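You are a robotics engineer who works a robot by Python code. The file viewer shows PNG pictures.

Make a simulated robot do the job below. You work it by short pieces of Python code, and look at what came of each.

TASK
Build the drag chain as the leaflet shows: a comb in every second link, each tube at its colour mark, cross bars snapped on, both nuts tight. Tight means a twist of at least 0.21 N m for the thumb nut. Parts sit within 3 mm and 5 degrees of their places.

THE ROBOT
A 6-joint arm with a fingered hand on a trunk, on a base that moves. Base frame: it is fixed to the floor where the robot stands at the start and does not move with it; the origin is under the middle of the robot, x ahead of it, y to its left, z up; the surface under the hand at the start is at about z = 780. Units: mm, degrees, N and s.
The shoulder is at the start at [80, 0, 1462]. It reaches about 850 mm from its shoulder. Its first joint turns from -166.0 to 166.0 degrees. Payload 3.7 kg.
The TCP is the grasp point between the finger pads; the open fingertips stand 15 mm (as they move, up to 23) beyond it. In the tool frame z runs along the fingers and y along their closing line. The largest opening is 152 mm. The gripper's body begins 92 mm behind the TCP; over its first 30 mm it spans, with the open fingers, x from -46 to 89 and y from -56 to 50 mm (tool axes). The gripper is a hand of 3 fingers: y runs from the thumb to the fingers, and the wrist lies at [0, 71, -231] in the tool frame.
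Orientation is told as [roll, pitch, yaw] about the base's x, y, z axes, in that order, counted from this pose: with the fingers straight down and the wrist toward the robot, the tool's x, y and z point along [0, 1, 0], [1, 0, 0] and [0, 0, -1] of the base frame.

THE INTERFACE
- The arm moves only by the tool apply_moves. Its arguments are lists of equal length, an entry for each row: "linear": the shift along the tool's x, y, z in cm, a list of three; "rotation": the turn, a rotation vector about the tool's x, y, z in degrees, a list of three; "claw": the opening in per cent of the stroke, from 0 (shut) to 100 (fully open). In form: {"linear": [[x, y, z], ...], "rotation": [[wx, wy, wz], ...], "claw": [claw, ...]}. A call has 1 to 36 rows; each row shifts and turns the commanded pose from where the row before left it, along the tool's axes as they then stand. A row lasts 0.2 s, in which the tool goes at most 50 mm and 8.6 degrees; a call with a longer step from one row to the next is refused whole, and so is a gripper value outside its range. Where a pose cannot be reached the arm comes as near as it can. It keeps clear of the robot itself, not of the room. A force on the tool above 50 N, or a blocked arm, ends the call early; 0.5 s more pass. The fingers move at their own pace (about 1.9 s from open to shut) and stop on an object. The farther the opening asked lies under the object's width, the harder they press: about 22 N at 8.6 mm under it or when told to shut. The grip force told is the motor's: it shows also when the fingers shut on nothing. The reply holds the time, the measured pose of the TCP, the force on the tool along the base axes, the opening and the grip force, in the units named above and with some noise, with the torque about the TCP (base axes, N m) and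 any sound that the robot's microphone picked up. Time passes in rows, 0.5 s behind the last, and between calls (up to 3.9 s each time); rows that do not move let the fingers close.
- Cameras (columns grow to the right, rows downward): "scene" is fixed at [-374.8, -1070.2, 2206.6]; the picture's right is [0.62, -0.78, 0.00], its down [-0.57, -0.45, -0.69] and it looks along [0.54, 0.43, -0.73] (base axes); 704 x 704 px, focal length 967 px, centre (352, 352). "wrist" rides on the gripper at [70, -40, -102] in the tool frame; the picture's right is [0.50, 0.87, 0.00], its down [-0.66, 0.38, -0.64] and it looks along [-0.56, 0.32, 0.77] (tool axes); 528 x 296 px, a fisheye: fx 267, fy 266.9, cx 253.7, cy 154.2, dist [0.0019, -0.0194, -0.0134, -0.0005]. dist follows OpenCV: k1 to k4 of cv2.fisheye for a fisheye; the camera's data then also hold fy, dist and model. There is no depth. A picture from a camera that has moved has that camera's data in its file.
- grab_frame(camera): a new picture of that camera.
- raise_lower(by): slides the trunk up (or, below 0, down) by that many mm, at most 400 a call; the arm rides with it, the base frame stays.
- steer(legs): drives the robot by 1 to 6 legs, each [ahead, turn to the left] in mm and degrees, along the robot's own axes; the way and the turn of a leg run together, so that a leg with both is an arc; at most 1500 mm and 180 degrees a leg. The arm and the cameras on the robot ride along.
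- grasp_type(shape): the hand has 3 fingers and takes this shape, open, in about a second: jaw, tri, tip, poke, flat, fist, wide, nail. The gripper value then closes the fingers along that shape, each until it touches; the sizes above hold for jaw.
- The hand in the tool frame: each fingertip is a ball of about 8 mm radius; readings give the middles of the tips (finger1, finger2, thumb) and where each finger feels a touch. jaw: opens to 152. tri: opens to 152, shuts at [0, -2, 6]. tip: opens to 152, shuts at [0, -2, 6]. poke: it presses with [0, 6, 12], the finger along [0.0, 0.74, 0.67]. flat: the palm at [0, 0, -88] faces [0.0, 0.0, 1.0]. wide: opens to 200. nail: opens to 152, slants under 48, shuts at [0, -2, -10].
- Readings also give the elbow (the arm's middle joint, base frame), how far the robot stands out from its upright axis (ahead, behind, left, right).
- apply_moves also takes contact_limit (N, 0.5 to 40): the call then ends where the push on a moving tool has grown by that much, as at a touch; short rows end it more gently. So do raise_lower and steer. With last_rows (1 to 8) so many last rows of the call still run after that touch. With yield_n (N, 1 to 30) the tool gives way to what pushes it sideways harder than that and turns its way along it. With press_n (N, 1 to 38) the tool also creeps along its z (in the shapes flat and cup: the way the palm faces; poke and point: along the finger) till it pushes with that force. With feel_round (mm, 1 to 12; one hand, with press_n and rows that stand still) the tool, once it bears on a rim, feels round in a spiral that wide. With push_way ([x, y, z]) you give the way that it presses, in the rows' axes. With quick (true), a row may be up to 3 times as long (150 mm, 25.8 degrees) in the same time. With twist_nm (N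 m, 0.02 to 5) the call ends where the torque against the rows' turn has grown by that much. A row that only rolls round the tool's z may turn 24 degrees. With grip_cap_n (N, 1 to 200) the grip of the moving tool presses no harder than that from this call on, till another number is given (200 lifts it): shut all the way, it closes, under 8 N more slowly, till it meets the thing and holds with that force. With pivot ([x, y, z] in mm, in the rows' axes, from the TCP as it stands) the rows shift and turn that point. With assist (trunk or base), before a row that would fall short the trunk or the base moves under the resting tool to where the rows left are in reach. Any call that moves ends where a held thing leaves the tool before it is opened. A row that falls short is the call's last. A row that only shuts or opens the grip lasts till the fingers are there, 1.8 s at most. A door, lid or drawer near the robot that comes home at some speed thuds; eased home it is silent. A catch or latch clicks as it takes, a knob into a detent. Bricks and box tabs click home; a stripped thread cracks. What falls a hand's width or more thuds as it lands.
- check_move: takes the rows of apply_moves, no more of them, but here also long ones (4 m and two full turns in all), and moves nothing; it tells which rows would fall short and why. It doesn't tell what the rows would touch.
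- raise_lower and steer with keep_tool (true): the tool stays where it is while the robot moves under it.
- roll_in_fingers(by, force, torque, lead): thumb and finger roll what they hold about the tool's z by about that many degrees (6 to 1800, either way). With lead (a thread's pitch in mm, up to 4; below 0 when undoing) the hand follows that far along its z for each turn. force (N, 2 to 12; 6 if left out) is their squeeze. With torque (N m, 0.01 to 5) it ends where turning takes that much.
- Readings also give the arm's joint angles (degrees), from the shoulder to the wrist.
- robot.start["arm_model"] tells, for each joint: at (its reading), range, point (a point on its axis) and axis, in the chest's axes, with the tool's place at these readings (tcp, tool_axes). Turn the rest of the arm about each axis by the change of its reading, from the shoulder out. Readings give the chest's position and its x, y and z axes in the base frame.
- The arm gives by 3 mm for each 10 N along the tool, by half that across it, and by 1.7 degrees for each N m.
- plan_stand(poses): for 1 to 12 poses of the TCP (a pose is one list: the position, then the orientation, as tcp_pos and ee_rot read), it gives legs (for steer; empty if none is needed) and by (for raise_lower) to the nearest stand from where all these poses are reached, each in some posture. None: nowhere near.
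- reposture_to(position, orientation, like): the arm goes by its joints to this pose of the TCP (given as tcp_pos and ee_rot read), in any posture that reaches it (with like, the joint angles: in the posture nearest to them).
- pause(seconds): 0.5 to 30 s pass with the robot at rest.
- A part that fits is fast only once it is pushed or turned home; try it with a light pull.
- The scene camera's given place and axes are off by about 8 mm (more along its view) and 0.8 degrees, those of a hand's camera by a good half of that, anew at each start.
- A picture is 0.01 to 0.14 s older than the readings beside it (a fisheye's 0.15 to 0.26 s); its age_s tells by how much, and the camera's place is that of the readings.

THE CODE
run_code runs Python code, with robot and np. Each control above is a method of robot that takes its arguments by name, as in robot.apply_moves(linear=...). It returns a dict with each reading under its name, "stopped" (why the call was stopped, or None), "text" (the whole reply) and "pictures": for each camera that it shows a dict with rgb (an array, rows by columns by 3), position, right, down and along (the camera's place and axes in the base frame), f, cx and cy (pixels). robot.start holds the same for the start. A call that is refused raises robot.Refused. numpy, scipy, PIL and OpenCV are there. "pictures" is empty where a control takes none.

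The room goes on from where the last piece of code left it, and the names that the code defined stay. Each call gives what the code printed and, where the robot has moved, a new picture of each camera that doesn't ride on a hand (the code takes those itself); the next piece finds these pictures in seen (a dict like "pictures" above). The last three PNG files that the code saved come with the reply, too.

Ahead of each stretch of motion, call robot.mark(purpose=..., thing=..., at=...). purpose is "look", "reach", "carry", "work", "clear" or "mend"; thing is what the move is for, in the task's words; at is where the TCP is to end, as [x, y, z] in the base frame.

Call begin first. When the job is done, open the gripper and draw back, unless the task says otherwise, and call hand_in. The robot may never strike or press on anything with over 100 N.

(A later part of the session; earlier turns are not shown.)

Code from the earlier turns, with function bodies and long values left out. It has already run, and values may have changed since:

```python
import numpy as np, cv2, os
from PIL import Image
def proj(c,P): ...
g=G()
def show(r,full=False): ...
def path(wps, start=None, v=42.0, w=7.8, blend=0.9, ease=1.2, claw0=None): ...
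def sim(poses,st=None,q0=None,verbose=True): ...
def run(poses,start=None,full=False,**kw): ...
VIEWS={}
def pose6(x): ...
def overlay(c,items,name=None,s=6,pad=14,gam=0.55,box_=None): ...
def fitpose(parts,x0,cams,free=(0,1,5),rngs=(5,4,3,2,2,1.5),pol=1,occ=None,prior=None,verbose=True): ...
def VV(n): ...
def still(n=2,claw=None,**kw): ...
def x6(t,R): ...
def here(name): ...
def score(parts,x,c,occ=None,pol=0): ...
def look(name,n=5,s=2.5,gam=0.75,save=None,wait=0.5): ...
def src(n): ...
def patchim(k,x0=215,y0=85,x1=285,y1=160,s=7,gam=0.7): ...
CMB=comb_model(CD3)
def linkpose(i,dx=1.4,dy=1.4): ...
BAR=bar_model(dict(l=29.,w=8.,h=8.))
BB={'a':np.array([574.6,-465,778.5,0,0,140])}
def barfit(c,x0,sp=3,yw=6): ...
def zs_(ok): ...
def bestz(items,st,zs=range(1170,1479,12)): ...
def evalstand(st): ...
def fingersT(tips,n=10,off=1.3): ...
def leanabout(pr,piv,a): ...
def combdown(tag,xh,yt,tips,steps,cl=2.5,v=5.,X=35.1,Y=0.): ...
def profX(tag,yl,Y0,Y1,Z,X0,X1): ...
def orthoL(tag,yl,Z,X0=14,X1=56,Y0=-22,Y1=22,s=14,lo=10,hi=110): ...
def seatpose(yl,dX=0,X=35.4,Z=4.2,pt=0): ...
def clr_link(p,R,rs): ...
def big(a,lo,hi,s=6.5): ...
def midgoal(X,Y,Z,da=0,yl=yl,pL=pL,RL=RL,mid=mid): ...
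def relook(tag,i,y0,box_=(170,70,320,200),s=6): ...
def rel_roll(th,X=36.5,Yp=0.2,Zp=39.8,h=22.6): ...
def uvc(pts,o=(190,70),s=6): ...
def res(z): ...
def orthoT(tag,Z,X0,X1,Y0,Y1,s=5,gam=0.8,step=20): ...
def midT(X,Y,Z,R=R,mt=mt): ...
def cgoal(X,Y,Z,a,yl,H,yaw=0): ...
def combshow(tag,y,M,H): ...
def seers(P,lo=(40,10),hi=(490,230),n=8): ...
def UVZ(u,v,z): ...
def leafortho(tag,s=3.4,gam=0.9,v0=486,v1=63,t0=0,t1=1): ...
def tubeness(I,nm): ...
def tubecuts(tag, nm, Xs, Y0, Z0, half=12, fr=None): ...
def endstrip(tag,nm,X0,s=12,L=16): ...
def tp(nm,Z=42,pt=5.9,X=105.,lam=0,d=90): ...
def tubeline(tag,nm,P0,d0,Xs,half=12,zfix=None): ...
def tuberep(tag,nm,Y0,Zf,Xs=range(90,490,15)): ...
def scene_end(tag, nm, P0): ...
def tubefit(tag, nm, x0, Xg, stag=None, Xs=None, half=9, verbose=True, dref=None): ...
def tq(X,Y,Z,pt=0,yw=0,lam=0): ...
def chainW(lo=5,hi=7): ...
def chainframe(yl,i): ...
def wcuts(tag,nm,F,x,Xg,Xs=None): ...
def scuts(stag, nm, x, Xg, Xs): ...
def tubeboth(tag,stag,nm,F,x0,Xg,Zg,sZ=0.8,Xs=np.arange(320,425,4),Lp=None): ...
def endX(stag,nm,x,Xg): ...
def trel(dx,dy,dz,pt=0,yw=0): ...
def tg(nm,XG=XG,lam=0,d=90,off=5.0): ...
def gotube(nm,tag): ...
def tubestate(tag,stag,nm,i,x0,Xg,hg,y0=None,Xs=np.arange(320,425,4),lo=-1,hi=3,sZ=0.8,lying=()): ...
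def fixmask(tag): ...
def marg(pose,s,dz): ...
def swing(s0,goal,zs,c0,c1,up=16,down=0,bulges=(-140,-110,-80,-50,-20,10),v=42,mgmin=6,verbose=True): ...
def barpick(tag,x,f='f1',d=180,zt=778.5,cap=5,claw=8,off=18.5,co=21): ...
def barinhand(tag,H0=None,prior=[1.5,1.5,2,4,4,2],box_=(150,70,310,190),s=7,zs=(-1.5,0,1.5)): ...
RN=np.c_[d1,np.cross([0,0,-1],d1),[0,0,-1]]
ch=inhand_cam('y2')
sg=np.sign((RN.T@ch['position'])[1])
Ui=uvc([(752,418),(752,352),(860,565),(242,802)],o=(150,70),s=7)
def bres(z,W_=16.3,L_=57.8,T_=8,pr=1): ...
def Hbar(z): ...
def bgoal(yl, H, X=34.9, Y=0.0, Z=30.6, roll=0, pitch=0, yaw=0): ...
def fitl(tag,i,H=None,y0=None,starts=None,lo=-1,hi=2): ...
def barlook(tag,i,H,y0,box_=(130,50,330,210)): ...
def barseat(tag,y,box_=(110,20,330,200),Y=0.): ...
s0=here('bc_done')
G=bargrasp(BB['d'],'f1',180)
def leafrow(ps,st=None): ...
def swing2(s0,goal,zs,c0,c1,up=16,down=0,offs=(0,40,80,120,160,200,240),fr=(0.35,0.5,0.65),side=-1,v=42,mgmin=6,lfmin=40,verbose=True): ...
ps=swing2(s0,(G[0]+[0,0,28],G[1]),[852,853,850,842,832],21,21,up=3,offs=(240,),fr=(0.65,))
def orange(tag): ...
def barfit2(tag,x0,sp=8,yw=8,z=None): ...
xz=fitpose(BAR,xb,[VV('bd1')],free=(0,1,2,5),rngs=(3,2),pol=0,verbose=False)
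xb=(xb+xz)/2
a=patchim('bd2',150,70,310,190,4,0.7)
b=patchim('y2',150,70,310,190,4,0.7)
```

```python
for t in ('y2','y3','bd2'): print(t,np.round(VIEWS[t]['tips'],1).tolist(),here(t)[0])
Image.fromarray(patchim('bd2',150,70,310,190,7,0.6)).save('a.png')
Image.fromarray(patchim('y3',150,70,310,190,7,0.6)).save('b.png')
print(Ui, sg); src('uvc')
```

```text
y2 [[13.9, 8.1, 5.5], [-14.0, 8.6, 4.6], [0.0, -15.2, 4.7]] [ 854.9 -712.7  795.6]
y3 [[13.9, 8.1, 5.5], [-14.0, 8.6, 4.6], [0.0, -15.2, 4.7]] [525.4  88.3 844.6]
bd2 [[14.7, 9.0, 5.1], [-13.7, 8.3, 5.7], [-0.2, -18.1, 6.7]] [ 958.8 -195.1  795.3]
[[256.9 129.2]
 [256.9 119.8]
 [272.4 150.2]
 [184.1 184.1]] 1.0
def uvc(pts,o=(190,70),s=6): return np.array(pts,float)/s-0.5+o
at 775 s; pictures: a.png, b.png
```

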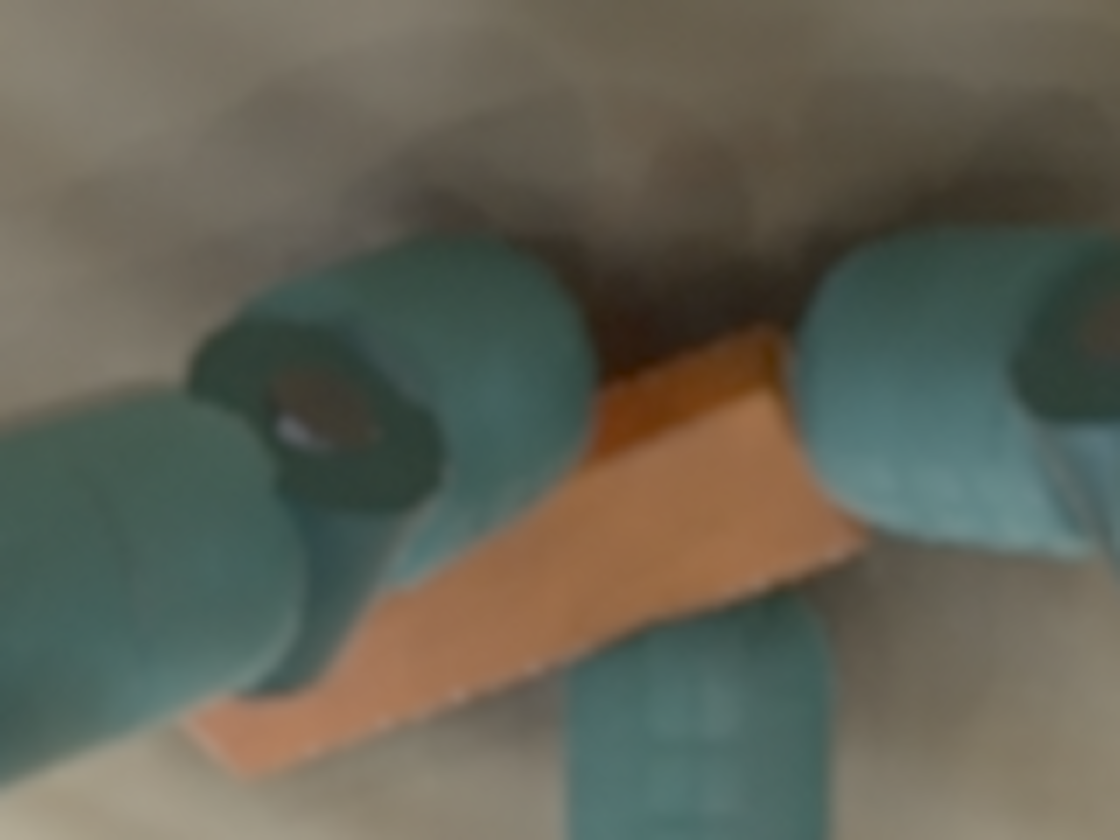

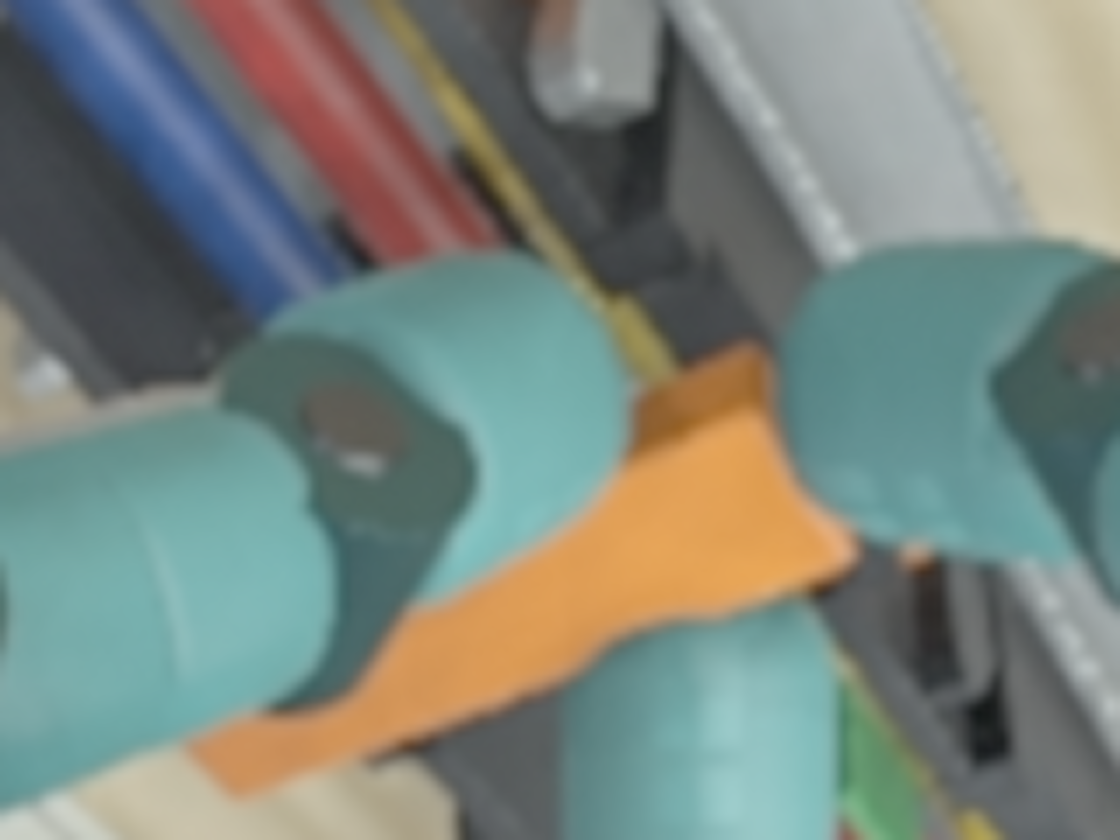

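```python
c=look('bd3',wait=0.5); print(g.last['tcp_pos'],g.last['grasp_force'],g.last.get('touch'),g.last['fingertips'],g.last.get('mean force'),here('bd3')[0])
Image.fromarray(patchim('bd3',150,70,310,190,7,0.6)).save('a.png')
```

```text
[958.4, -196.1, 795.7] 3.3 [[9.3, 4.9, 5.5], [-11.1, 3.3, 5.7], [-3.9, -11.8, 5.9]] [[14.7, 9.0, 5.1], [-13.7, 8.3, 5.7], [-0.2, -18.1, 6.7]] [-0.03, 0.3, -0.44] [ 959.  -195.1  795.3]
at 775 s; pictures: scene, a.png
```

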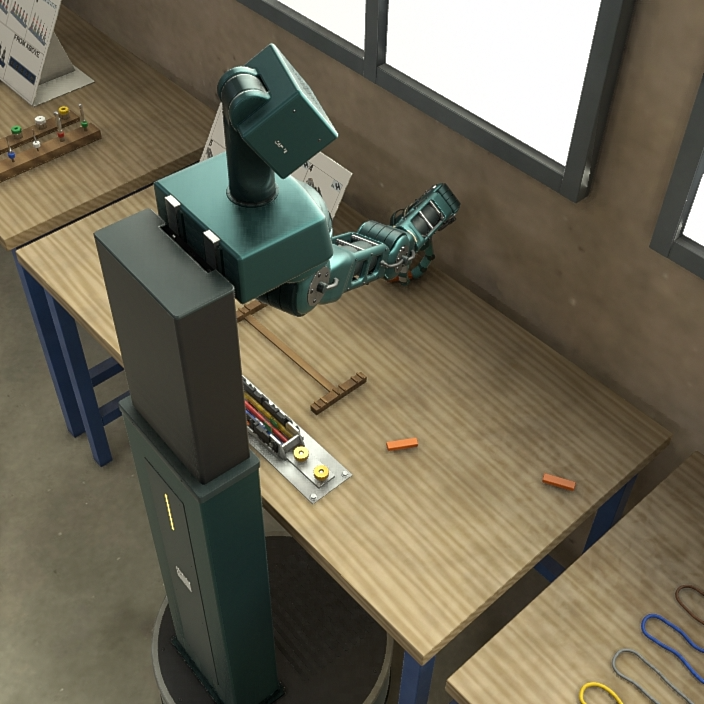

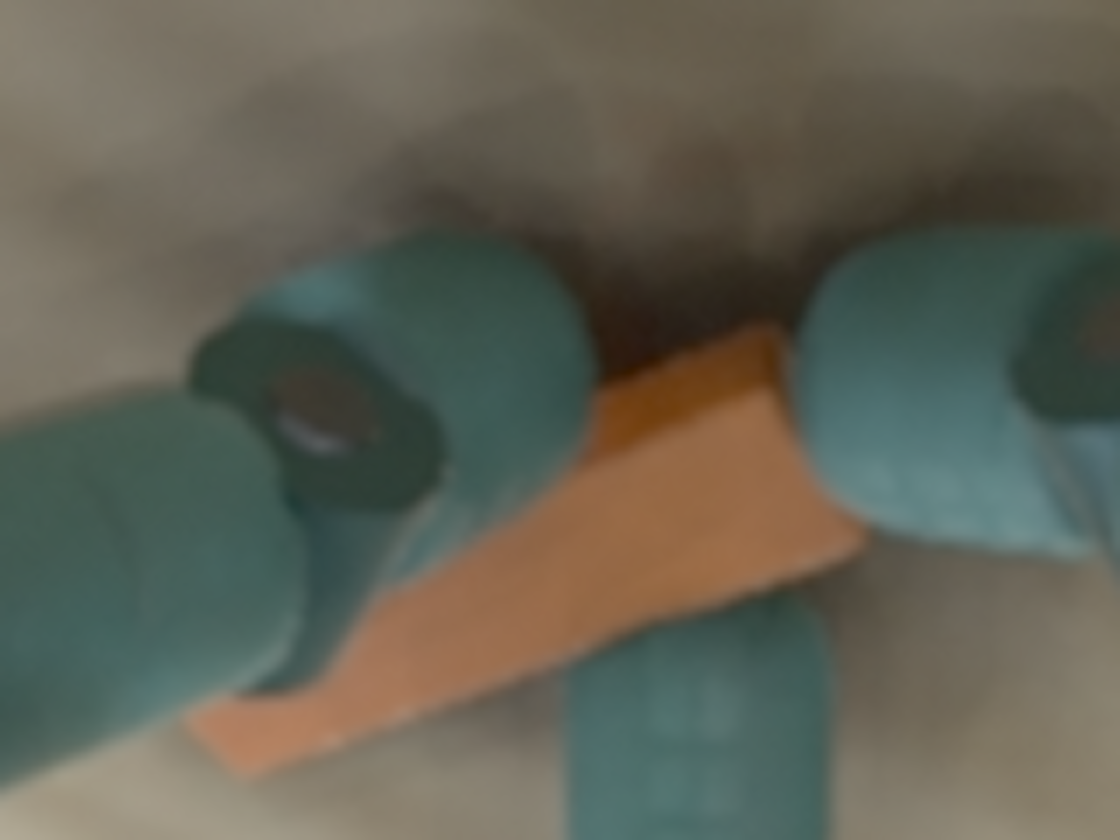

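```python
r=show(still(3,grip_cap_n=6))
c=look('bd4',wait=0); print(g.last['tcp_pos'],g.last['grasp_force'],g.last.get('touch'),g.last['fingertips'],g.last.get('mean force'),here('bd4')[0])
Image.fromarray(patchim('bd4',150,70,310,190,7,0.6)).save('a.png')
```

```text
STOP: None time_s 776.0 | tcp_pos [958.3, -196.1, 795.9] | ee_rot [-0.3, -0.1, -96.4] | force [0.0, -0.2, 0.2] | ft_torque [0.0, 0.0, -0.03] | opening 19.4 | grasp_force 4.3 | fingertips [[14.7, 9.0, 5.1], [-13.7, 8.3, 5.7], [-0.2, -17.4, 6.1]] | joint angles [-20.8, 53.6, 0.0, 29.7, 39.9, -75.4, 97.5] | chest position [329.2, -332.1, 1266.5]
   > mean force: [-0.33, 0.34, -0.27]
   > touch: [[8.3, 4.8, 5.5], [-9.4, 3.7, 6.1], [-2.9, -11.9, 6.7]]
   > joints allow a turn about the tool's z of: [60.0, 0.0]
[958.3, -196.1, 795.9] 4.3 [[8.3, 4.8, 5.5], [-9.4, 3.7, 6.1], [-2.9, -11.9, 6.7]] [[14.7, 9.0, 5.1], [-13.7, 8.3, 5.7], [-0.2, -17.4, 6.1]] [-0.33, 0.34, -0.27] [ 958.9 -195.1  795.5]
at 776 s; pictures: scene, a.png
```

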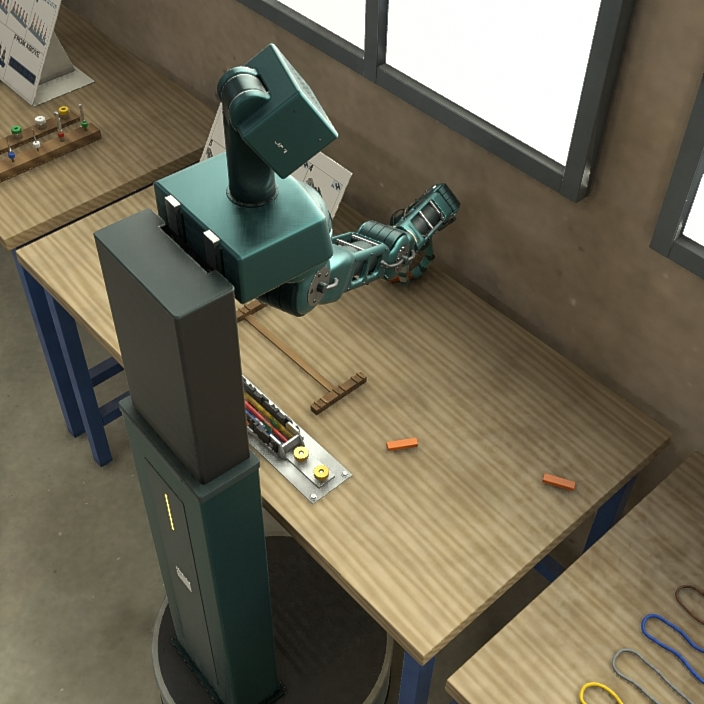

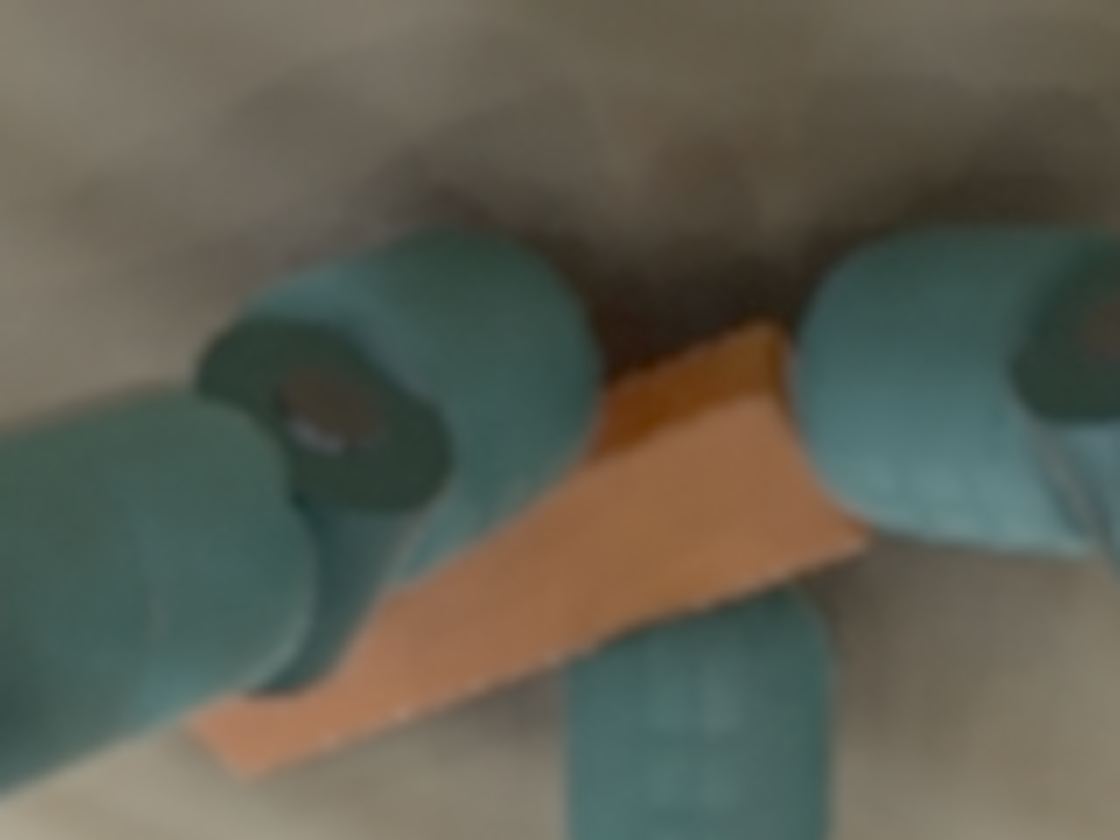

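```python
from scipy.optimize import least_squares
def barcorners(pts,edge,z0=(-21.0,-1.8,-13.5,1.5,-1.0,-1.7),s=7,o=(150,70),wr=8.,W_=16.3,L_=57.8,T_=8):
    U=uvc(pts,o=o,s=s); E=uvc([edge],o=o,s=s)[0]
    def f(z):
        t,Q=pose6(z[:6]); Pm=np.array([[L_/2,W_/2,T_],[L_/2,W_/2,0],[L_/2,-W_/2,T_],[-L_/2,-W_/2,T_],[-L_/2,0,T_]]); uv=proj(ch,(Pm@Q.T+t)@RN.T)
        a,b=uv[3],uv[4]; n=np.array([-(b-a)[1],(b-a)[0]]); n/=np.linalg.norm(n)
        return np.r_[((uv[:4]-U)/0.4).ravel(),(E-a)@n/0.4,z[3]/wr,z[4]/4]
    o_=least_squares(f,np.array(z0,float)); print(o_.x.round(2),'res',(o_.fun[:9]*0.4).round(1)); return o_.x
print(np.round((Ui-[150,70]+0.5)*7))
z_c=barcorners([(752,418),(752,352),(860,565),(242,802)],(182,742))
z_d=barcorners([(772,395),(770,322),(868,542),(250,780)],(190,720))
z_d=barcorners([(772,395),(770,322),(868,542),(250,780)],(190,720),wr=30)
p,R=here('bd4'); H=Hbar(z_d); overlay(VV('bd4'),[(BAR,(p+R@H[0],R@H[1]))],'a.png',s=7,box_=(150,70,310,190)); print(x6(p+R@H[0],R@H[1]).round(1))
```

```text
[[752. 418.]
 [752. 352.]
 [860. 565.]
 [242. 802.]]
[-21.4  -2.1 -14.1   4.   -1.1  -2.1] res [ 0.4  0.1 -0.  -0.6 -0.6  0.4  0.4 -0.1  0.3]
[-20.   -1.4 -15.5   4.7  -0.4  -2.9] res [ 0.2 -0.3 -0.3  0.2  0.2  0.1  0.1 -0.2  0.2]
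[-20.   -1.4 -15.5   4.8  -0.4  -2.9] res [ 0.2 -0.3 -0.3  0.2  0.2  0.1  0.1 -0.2  0.2]
[ 941.9 -184.3  780.     4.6   -0.2  -39.3]
at 776 s; pictures: a.png
```

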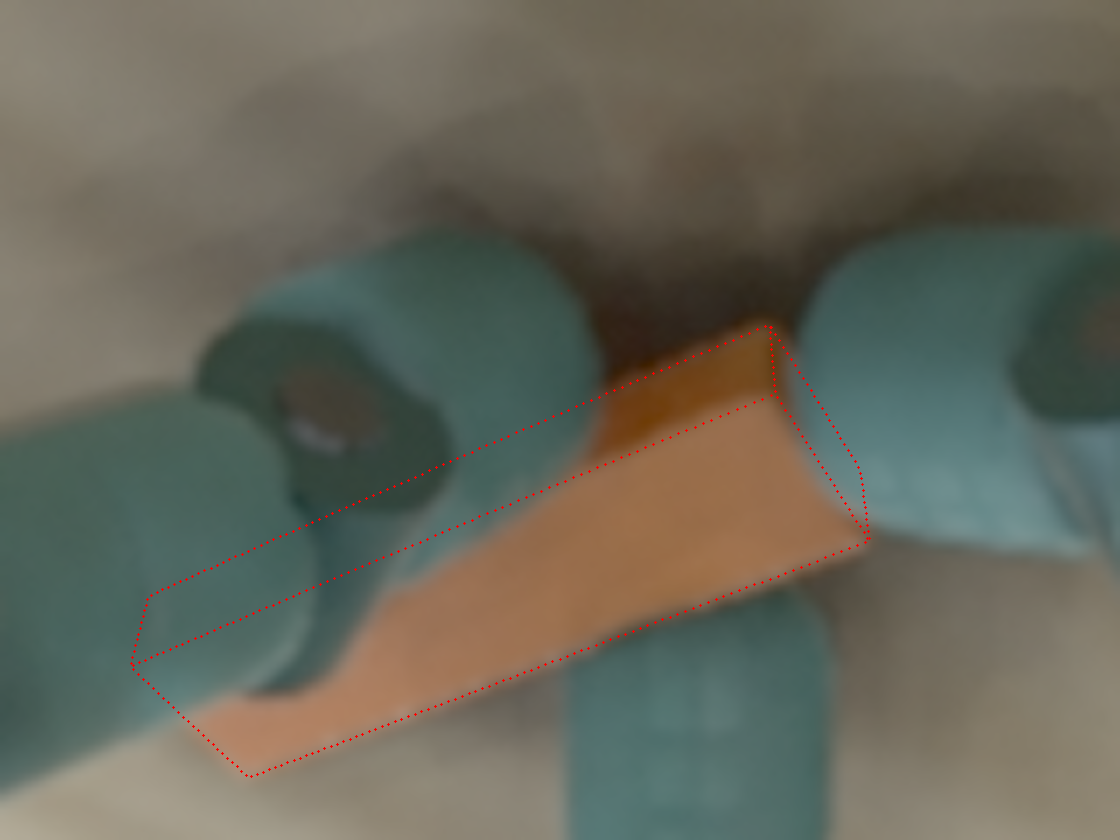

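```python
print(type(CMB), len(CMB))
for m in CMB:
    try:
        V=np.array(m[0] if isinstance(m,(tuple,list)) else m['V']); print(V.min(0).round(1),V.max(0).round(1))
    except Exception as e: print(type(m),e); break
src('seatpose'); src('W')
H=Hbar([-19.6,-1.1,-14.9,2.2,-0.3,-2.5])
yl=linkpose(2,0.5,0.3)+[0,0,-0.3,0,0,0]
Gf=bgoal(yl,H); ty,Qy=pose6(yl); print('tips in link',((Gf[0]+np.array(g.last['fingertips'])@Gf[1].T-ty)@Qy).round(1))
s0=here('bd4')
ps=swing2(s0,bgoal(yl,H,Z=44),[828,836,843,848,850],8,8,up=20,down=10,v=38,side=1,offs=(120,160,200,240),lfmin=55,verbose=2)
```

```text
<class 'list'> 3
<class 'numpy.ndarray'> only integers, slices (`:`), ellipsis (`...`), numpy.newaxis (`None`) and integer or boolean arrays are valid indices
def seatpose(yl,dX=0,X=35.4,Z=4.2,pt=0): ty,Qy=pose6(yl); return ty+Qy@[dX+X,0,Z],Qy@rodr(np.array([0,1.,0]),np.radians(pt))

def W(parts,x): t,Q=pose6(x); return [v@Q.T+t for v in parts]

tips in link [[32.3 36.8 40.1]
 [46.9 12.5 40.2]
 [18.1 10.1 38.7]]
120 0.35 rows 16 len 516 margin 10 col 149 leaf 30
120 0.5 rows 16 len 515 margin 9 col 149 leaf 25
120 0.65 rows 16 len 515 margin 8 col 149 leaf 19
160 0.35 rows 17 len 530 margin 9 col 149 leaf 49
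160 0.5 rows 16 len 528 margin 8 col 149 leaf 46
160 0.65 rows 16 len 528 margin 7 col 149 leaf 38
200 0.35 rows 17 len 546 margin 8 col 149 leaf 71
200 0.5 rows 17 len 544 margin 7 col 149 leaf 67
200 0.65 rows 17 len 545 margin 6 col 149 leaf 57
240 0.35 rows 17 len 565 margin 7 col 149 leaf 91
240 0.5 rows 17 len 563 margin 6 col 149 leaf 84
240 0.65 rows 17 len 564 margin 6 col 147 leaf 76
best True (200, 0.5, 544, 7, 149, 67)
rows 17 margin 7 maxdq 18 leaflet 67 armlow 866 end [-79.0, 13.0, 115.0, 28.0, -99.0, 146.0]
at 776 s; pictures: none, as the robot has not moved
```

```python
ps=swing2(s0,bgoal(yl,H,Z=44),[828,836,843,848,850],8,8,up=20,down=10,v=38,side=1,offs=(200,),fr=(0.35,),lfmin=55)
robot.mark(purpose='carry',thing='cross bar',at=Gf[0].round(1).tolist())
r=run(ps,start=s0)
c=look('bd5'); y,M,occ=fitl('bd5',2,H)
p,R=here('bd5'); print(y-linkpose(2,0,0), g.last['grasp_force'])
overlay(VV('bd5'),[(M,pose6(y),occ),(BAR,(p+R@H[0],R@H[1]))],'a.png',s=7,box_=(130,30,330,210)); Image.fromarray(patchim('bd5',150,70,310,190,7,0.6)).save('b.png')
```

```text
best True (200, 0.35, 546, 8, 149, 71)
rows 17 margin 8 maxdq 18 leaflet 71 armlow 867 end [-79.0, 13.0, 115.0, 28.0, -99.0, 146.0]  
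STOP: None time_s 779.9 | tcp_pos [508.5, 20.1, 840.5] | ee_rot [-1.4, -1.7, -67.3] | force [-0.3, -0.6, 0.0] | ft_torque [0.0, 0.04, -0.01] | opening 18.7 | grasp_force 4.4 | fingertips [[14.7, 8.6, 6.2], [-13.7, 8.3, 5.7], [-0.2, -17.4, 6.1]] | joint angles [-79.0, 13.0, 0.0, 114.5, 27.6, -98.3, 146.0] | chest position [329.3, -332.3, 1266.5]
   > touch: [[8.8, 5.1, 6.0], [-10.5, 3.9, 6.2], [-2.6, -12.3, 6.4]]
   > joints allow a turn about the tool's z of: [30.0, -30.0]
  score 0.332 [-0.22, -0.8, -0.46, 0.0, 0.0, 0.11]
  score 0.328 [-0.31, -0.79, -0.49, 0.0, 0.0, 0.1]
  score 0.328 [-0.36, -0.76, -0.39, 0.0, 0.0, 0.09]
  score 0.327 [-0.36, -0.78, -0.43, 0.0, 0.0, 0.09]
bar in link [33.4  2.  43.9 -0.   0.2 -0.6]
[-0.5 -0.2 -0.8  0.   0.   0.1] 4.3
at 780 s; pictures: scene, a.png, b.png
```

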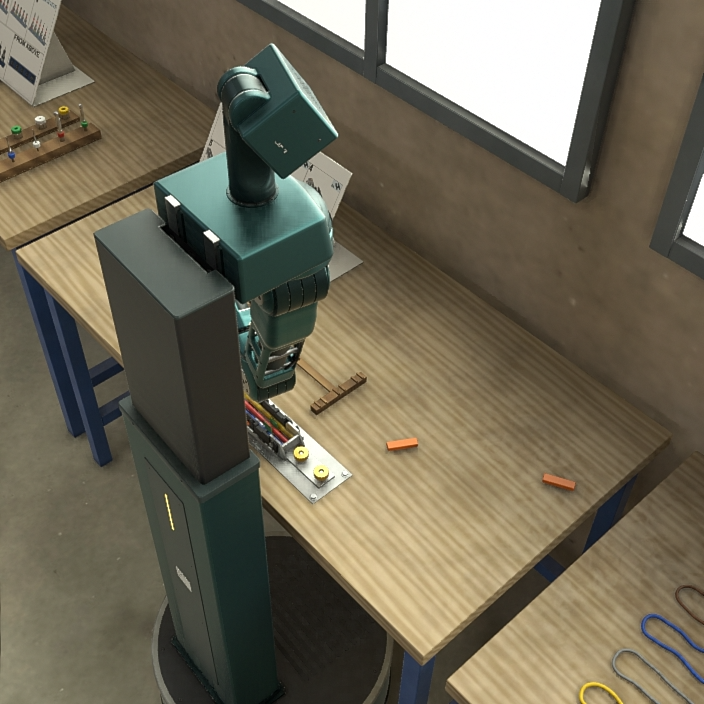

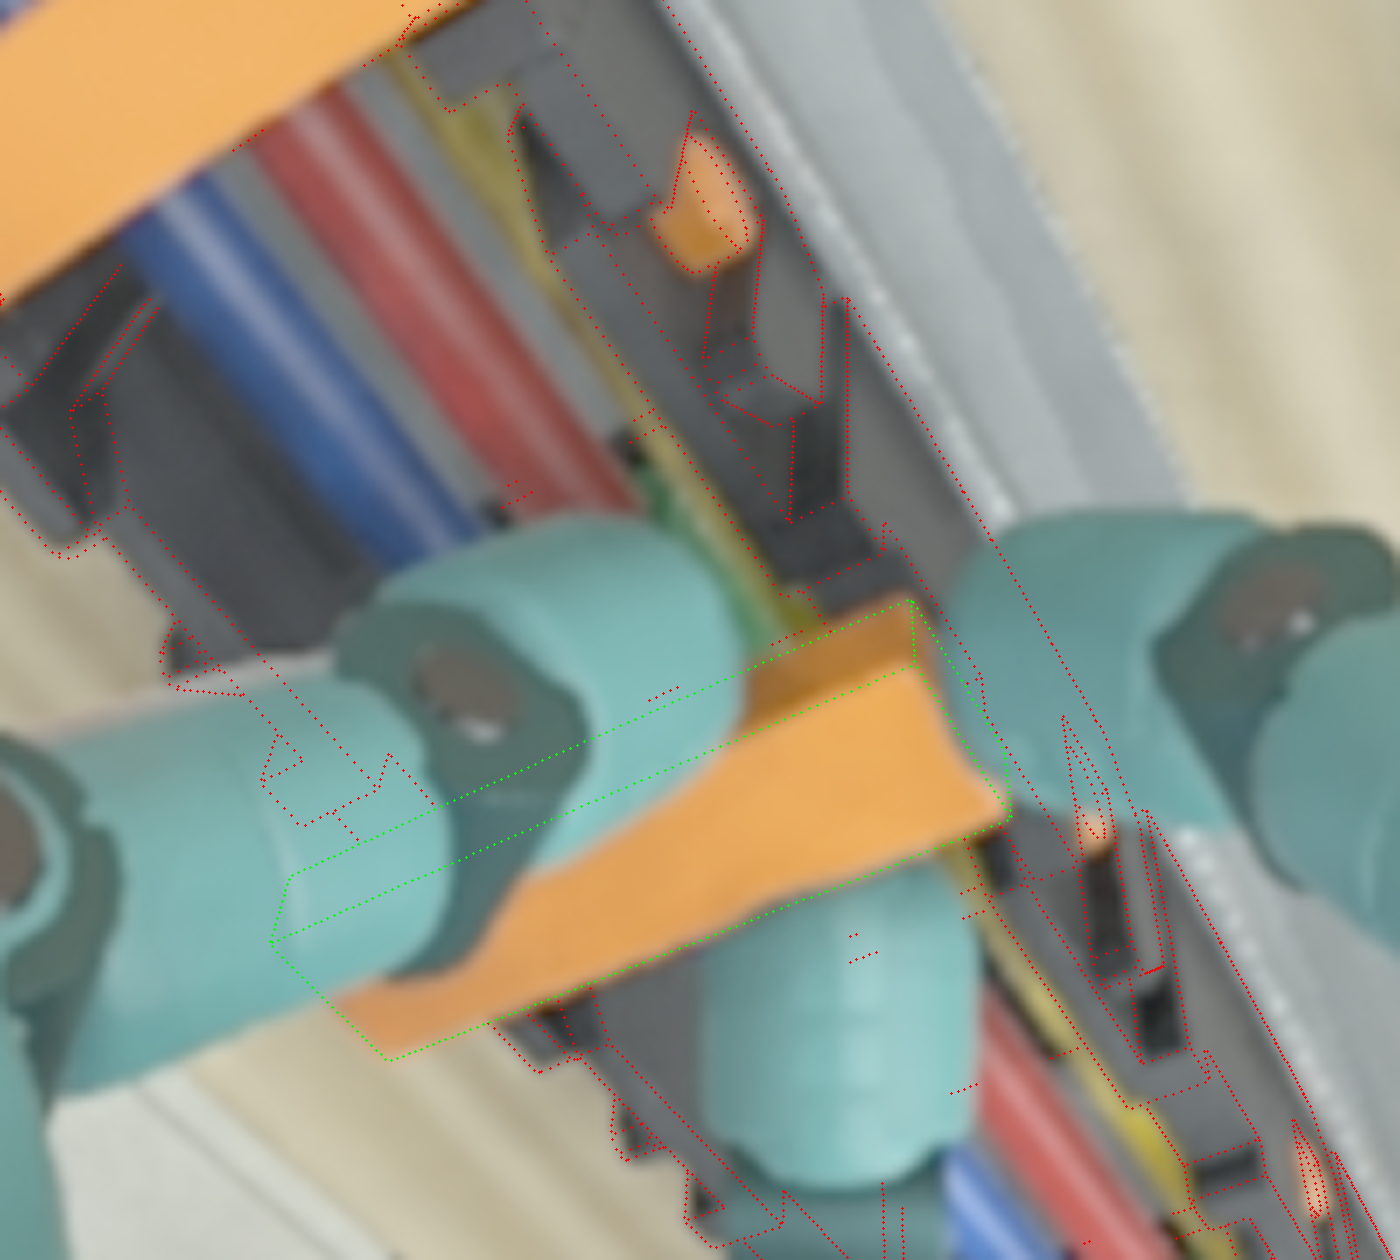

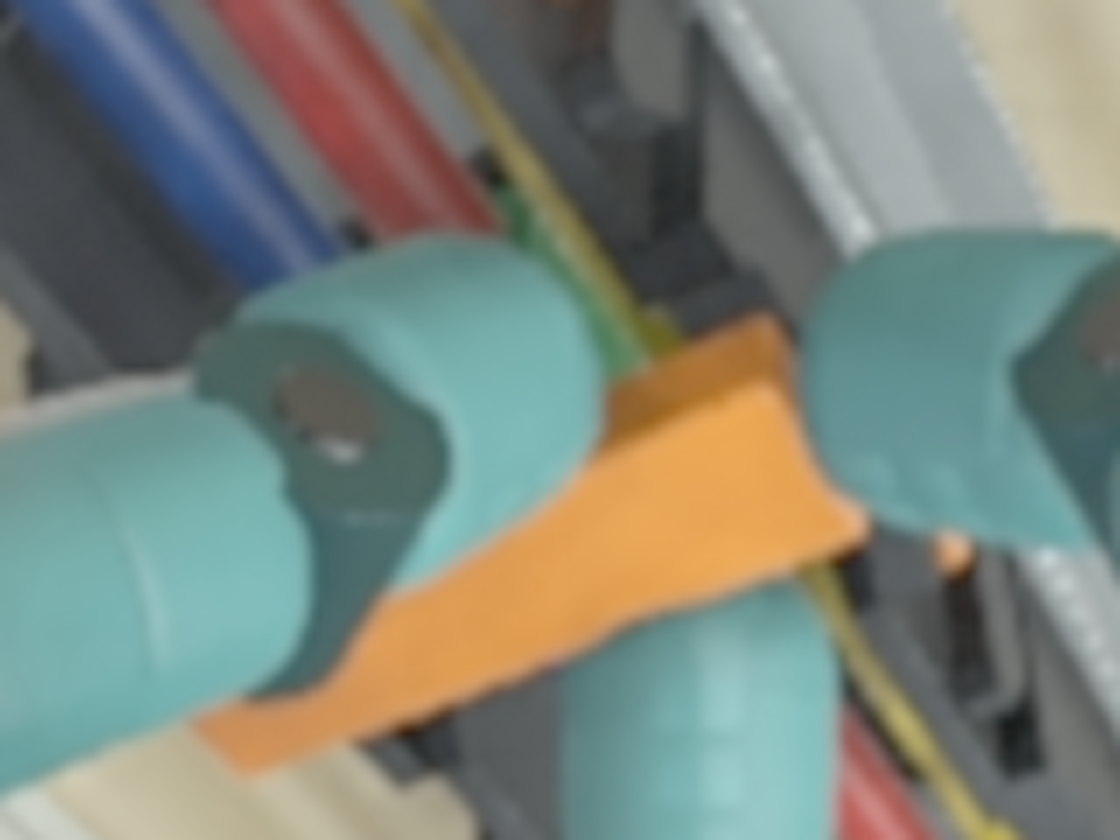

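```python
s0=here('bd5')
ps=path([bgoal(y,H,X=34.9,Y=-0.5,Z=40)+(8,),bgoal(y,H,X=34.9,Y=-0.5,Z=37.5)+(8,)],start=s0,v=3,w=1,blend=0.4,ease=0.8)
sim(ps); r=run(ps,start=s0,contact_limit=2.5)
y=barlook('bd6',2,H,y)
```

```text
rows 4 margin 17 maxdq 0 leaflet 215 armlow 878 end [-79.0, 12.0, 114.0, 28.0, -97.0, 145.0]  
STOP: None time_s 781.7 | tcp_pos [506.7, 18.7, 833.7] | ee_rot [-1.4, -1.5, -66.8] | force [-0.4, 0.2, 0.4] | ft_torque [-0.01, 0.01, -0.03] | opening 19.5 | grasp_force 4.0 | fingertips [[14.7, 8.6, 6.2], [-13.0, 8.2, 6.3], [-0.2, -17.4, 6.1]] | joint angles [-79.2, 12.2, 0.0, 114.0, 27.7, -97.3, 145.2] | chest position [329.2, -332.0, 1266.5]
   > touch: [[8.6, 4.1, 6.3], [-9.8, 1.8, 5.7], [-2.4, -12.3, 6.0]]
   > joints allow a turn about the tool's z of: [30.0, -40.0]
  score 0.333 [-0.87, 0.06, 0.1, 0.0, 0.0, -0.06]
  score 0.331 [-0.94, 0.05, 0.03, 0.0, 0.0, -0.07]
  score 0.331 [-0.91, 0.06, -0.02, 0.0, 0.0, -0.07]
  score 0.331 [-0.93, 0.07, 0.01, 0.0, 0.0, -0.06]
bar in link [34.6 -0.5 37.3  0.   0.1 -0.1]
tips [[31.8, 36.1, 45.7], [46.3, 12.5, 46.3], [17.8, 9.6, 45.5]] F [-0.27, -0.17, -0.14] T [0.03, 0.02, -0.02] grip 4.0 [[8.3, 5.0, 6.2], [-10.7, 1.8, 6.5], [-2.7, -11.8, 5.4]]
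at 782 s; pictures: scene, a.png, b.png
```

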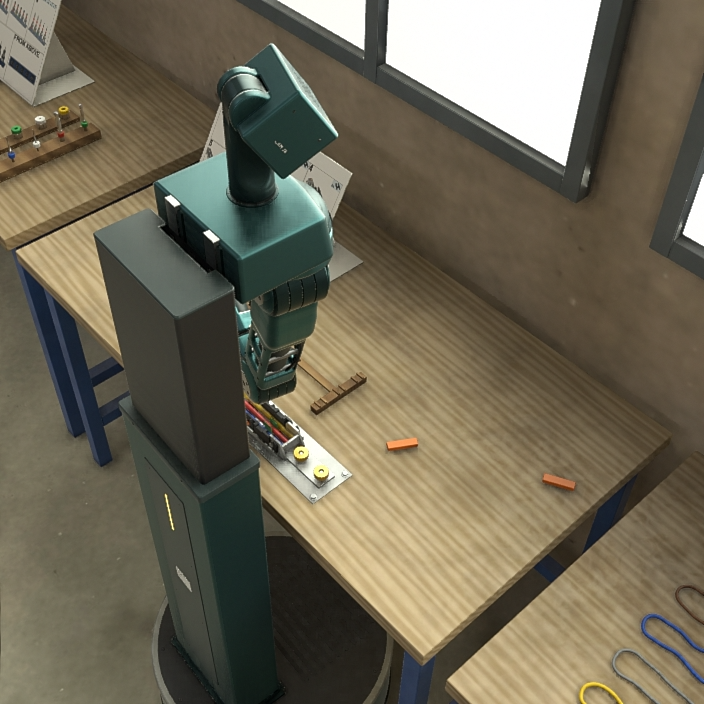

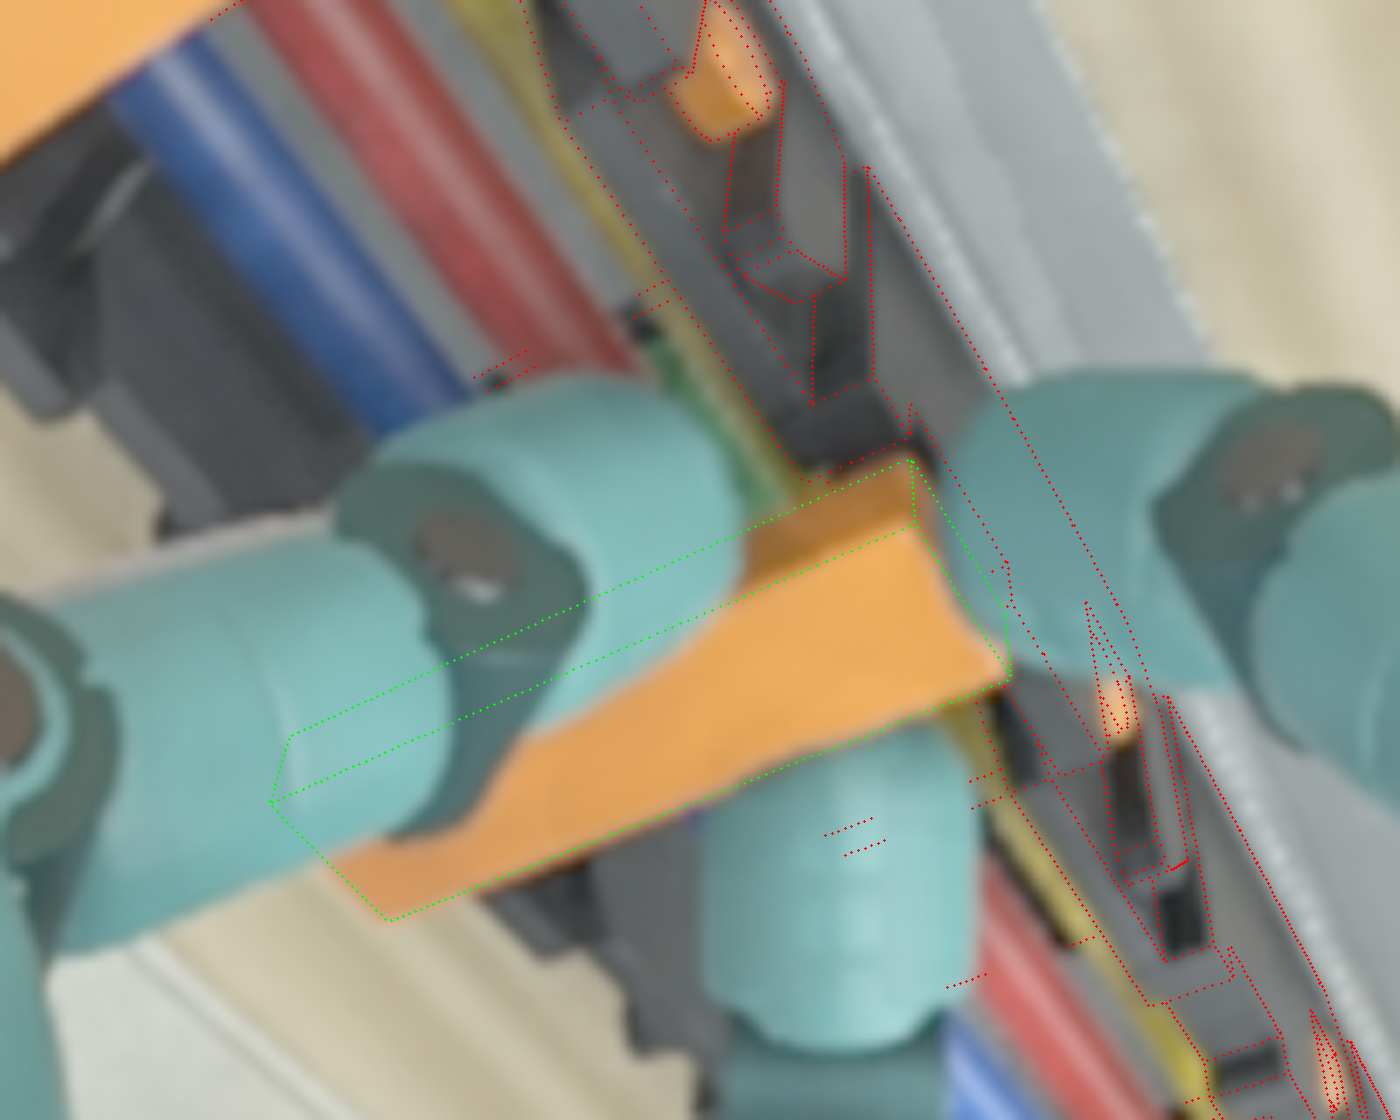

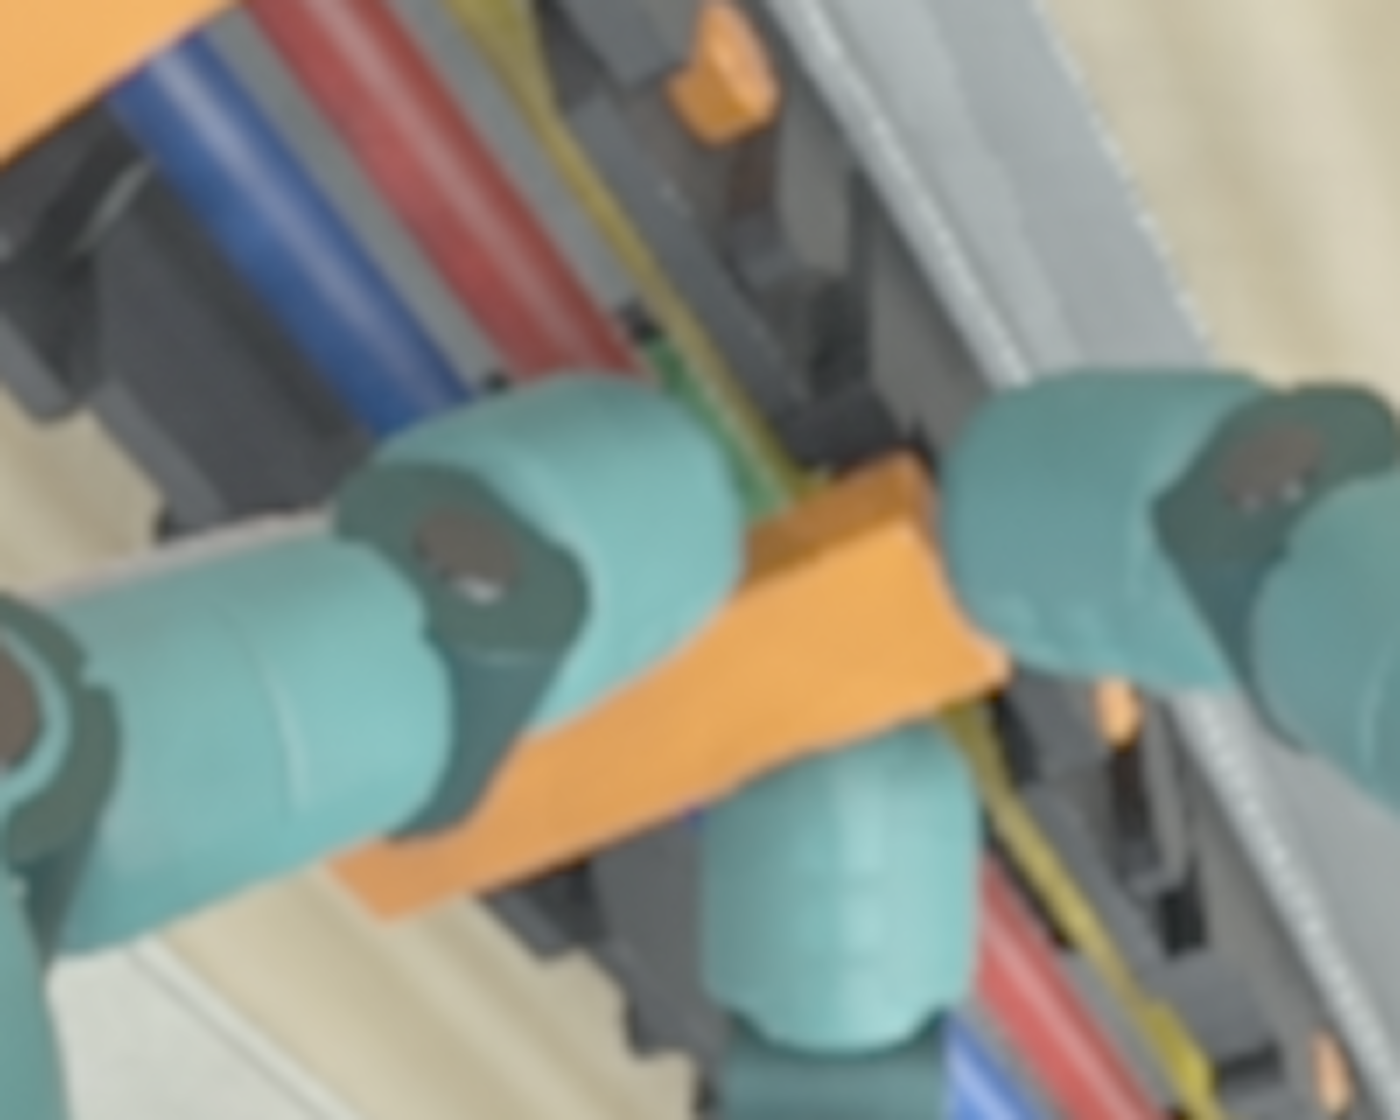

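```python
s0=here('bd6')
ps=path([bgoal(y,H,X=34.9,Y=-0.5,Z=36)+(8,),bgoal(y,H,X=34.9,Y=-0.5,Z=29.6)+(8,)],start=s0,v=1.3,w=1,blend=0.3,ease=0.6)
sim(ps); r=run(ps,start=s0,contact_limit=2.5)
y=barlook('bd7',2,H,y)
```

```text
rows 7 margin 18 maxdq 0 leaflet 211 armlow 877 end [-79.0, 12.0, 113.0, 28.0, -96.0, 144.0]  
STOP: stopped in row 6: the force on the tool changed by as much as was asked; the commanded pose now lies on the row's line, as far along as the tool got time_s 784.0 | tcp_pos [507.5, 18.2, 830.2] | ee_rot [-1.4, -1.5, -66.8] | force [-0.3, 1.3, 0.8] | ft_torque [0.03, -0.01, 0.03] | opening 19.2 | grasp_force 5.3 | fingertips [[14.7, 8.4, 6.2], [-14.0, 8.6, 5.3], [-0.8, -16.1, 5.3]] | joint angles [-79.1, 11.9, 0.0, 113.5, 27.7, -96.5, 144.8] | chest position [329.1, -332.3, 1266.5]
   > touch: [[9.5, 5.0, 6.3], [-10.4, 2.1, 5.3], [-2.2, -12.5, 7.1]]
   > joints allow a turn about the tool's z of: [30.0, -40.0]
   > stopped in row 6: the force on the tool changed by as much as was asked; the commanded pose now lies on the row's line, as far along as the tool got
  score 0.321 [0.38, -0.21, 0.72, 0.0, 0.0, 0.03]
  score 0.320 [0.4, -0.23, 0.68, 0.0, 0.0, 0.05]
  score 0.317 [0.45, -0.24, 0.66, 0.0, 0.0, 0.05]
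  score 0.317 [0.45, -0.23, 0.67, 0.0, 0.0, 0.05]
bar in link [34.5 -0.1 33.9 -0.1  0.2 -0. ]
tips [[30.8, 36.9, 42.3], [47.0, 12.3, 43.8], [17.5, 10.0, 41.6]] F [0.03, -0.01, 1.93] T [0.05, -0.01, 0.0] grip 4.6 [[8.7, 5.0, 6.2], [-9.5, 3.2, 5.0], [-2.9, -12.2, 6.0]]
at 784 s; pictures: scene, a.png, b.png
```

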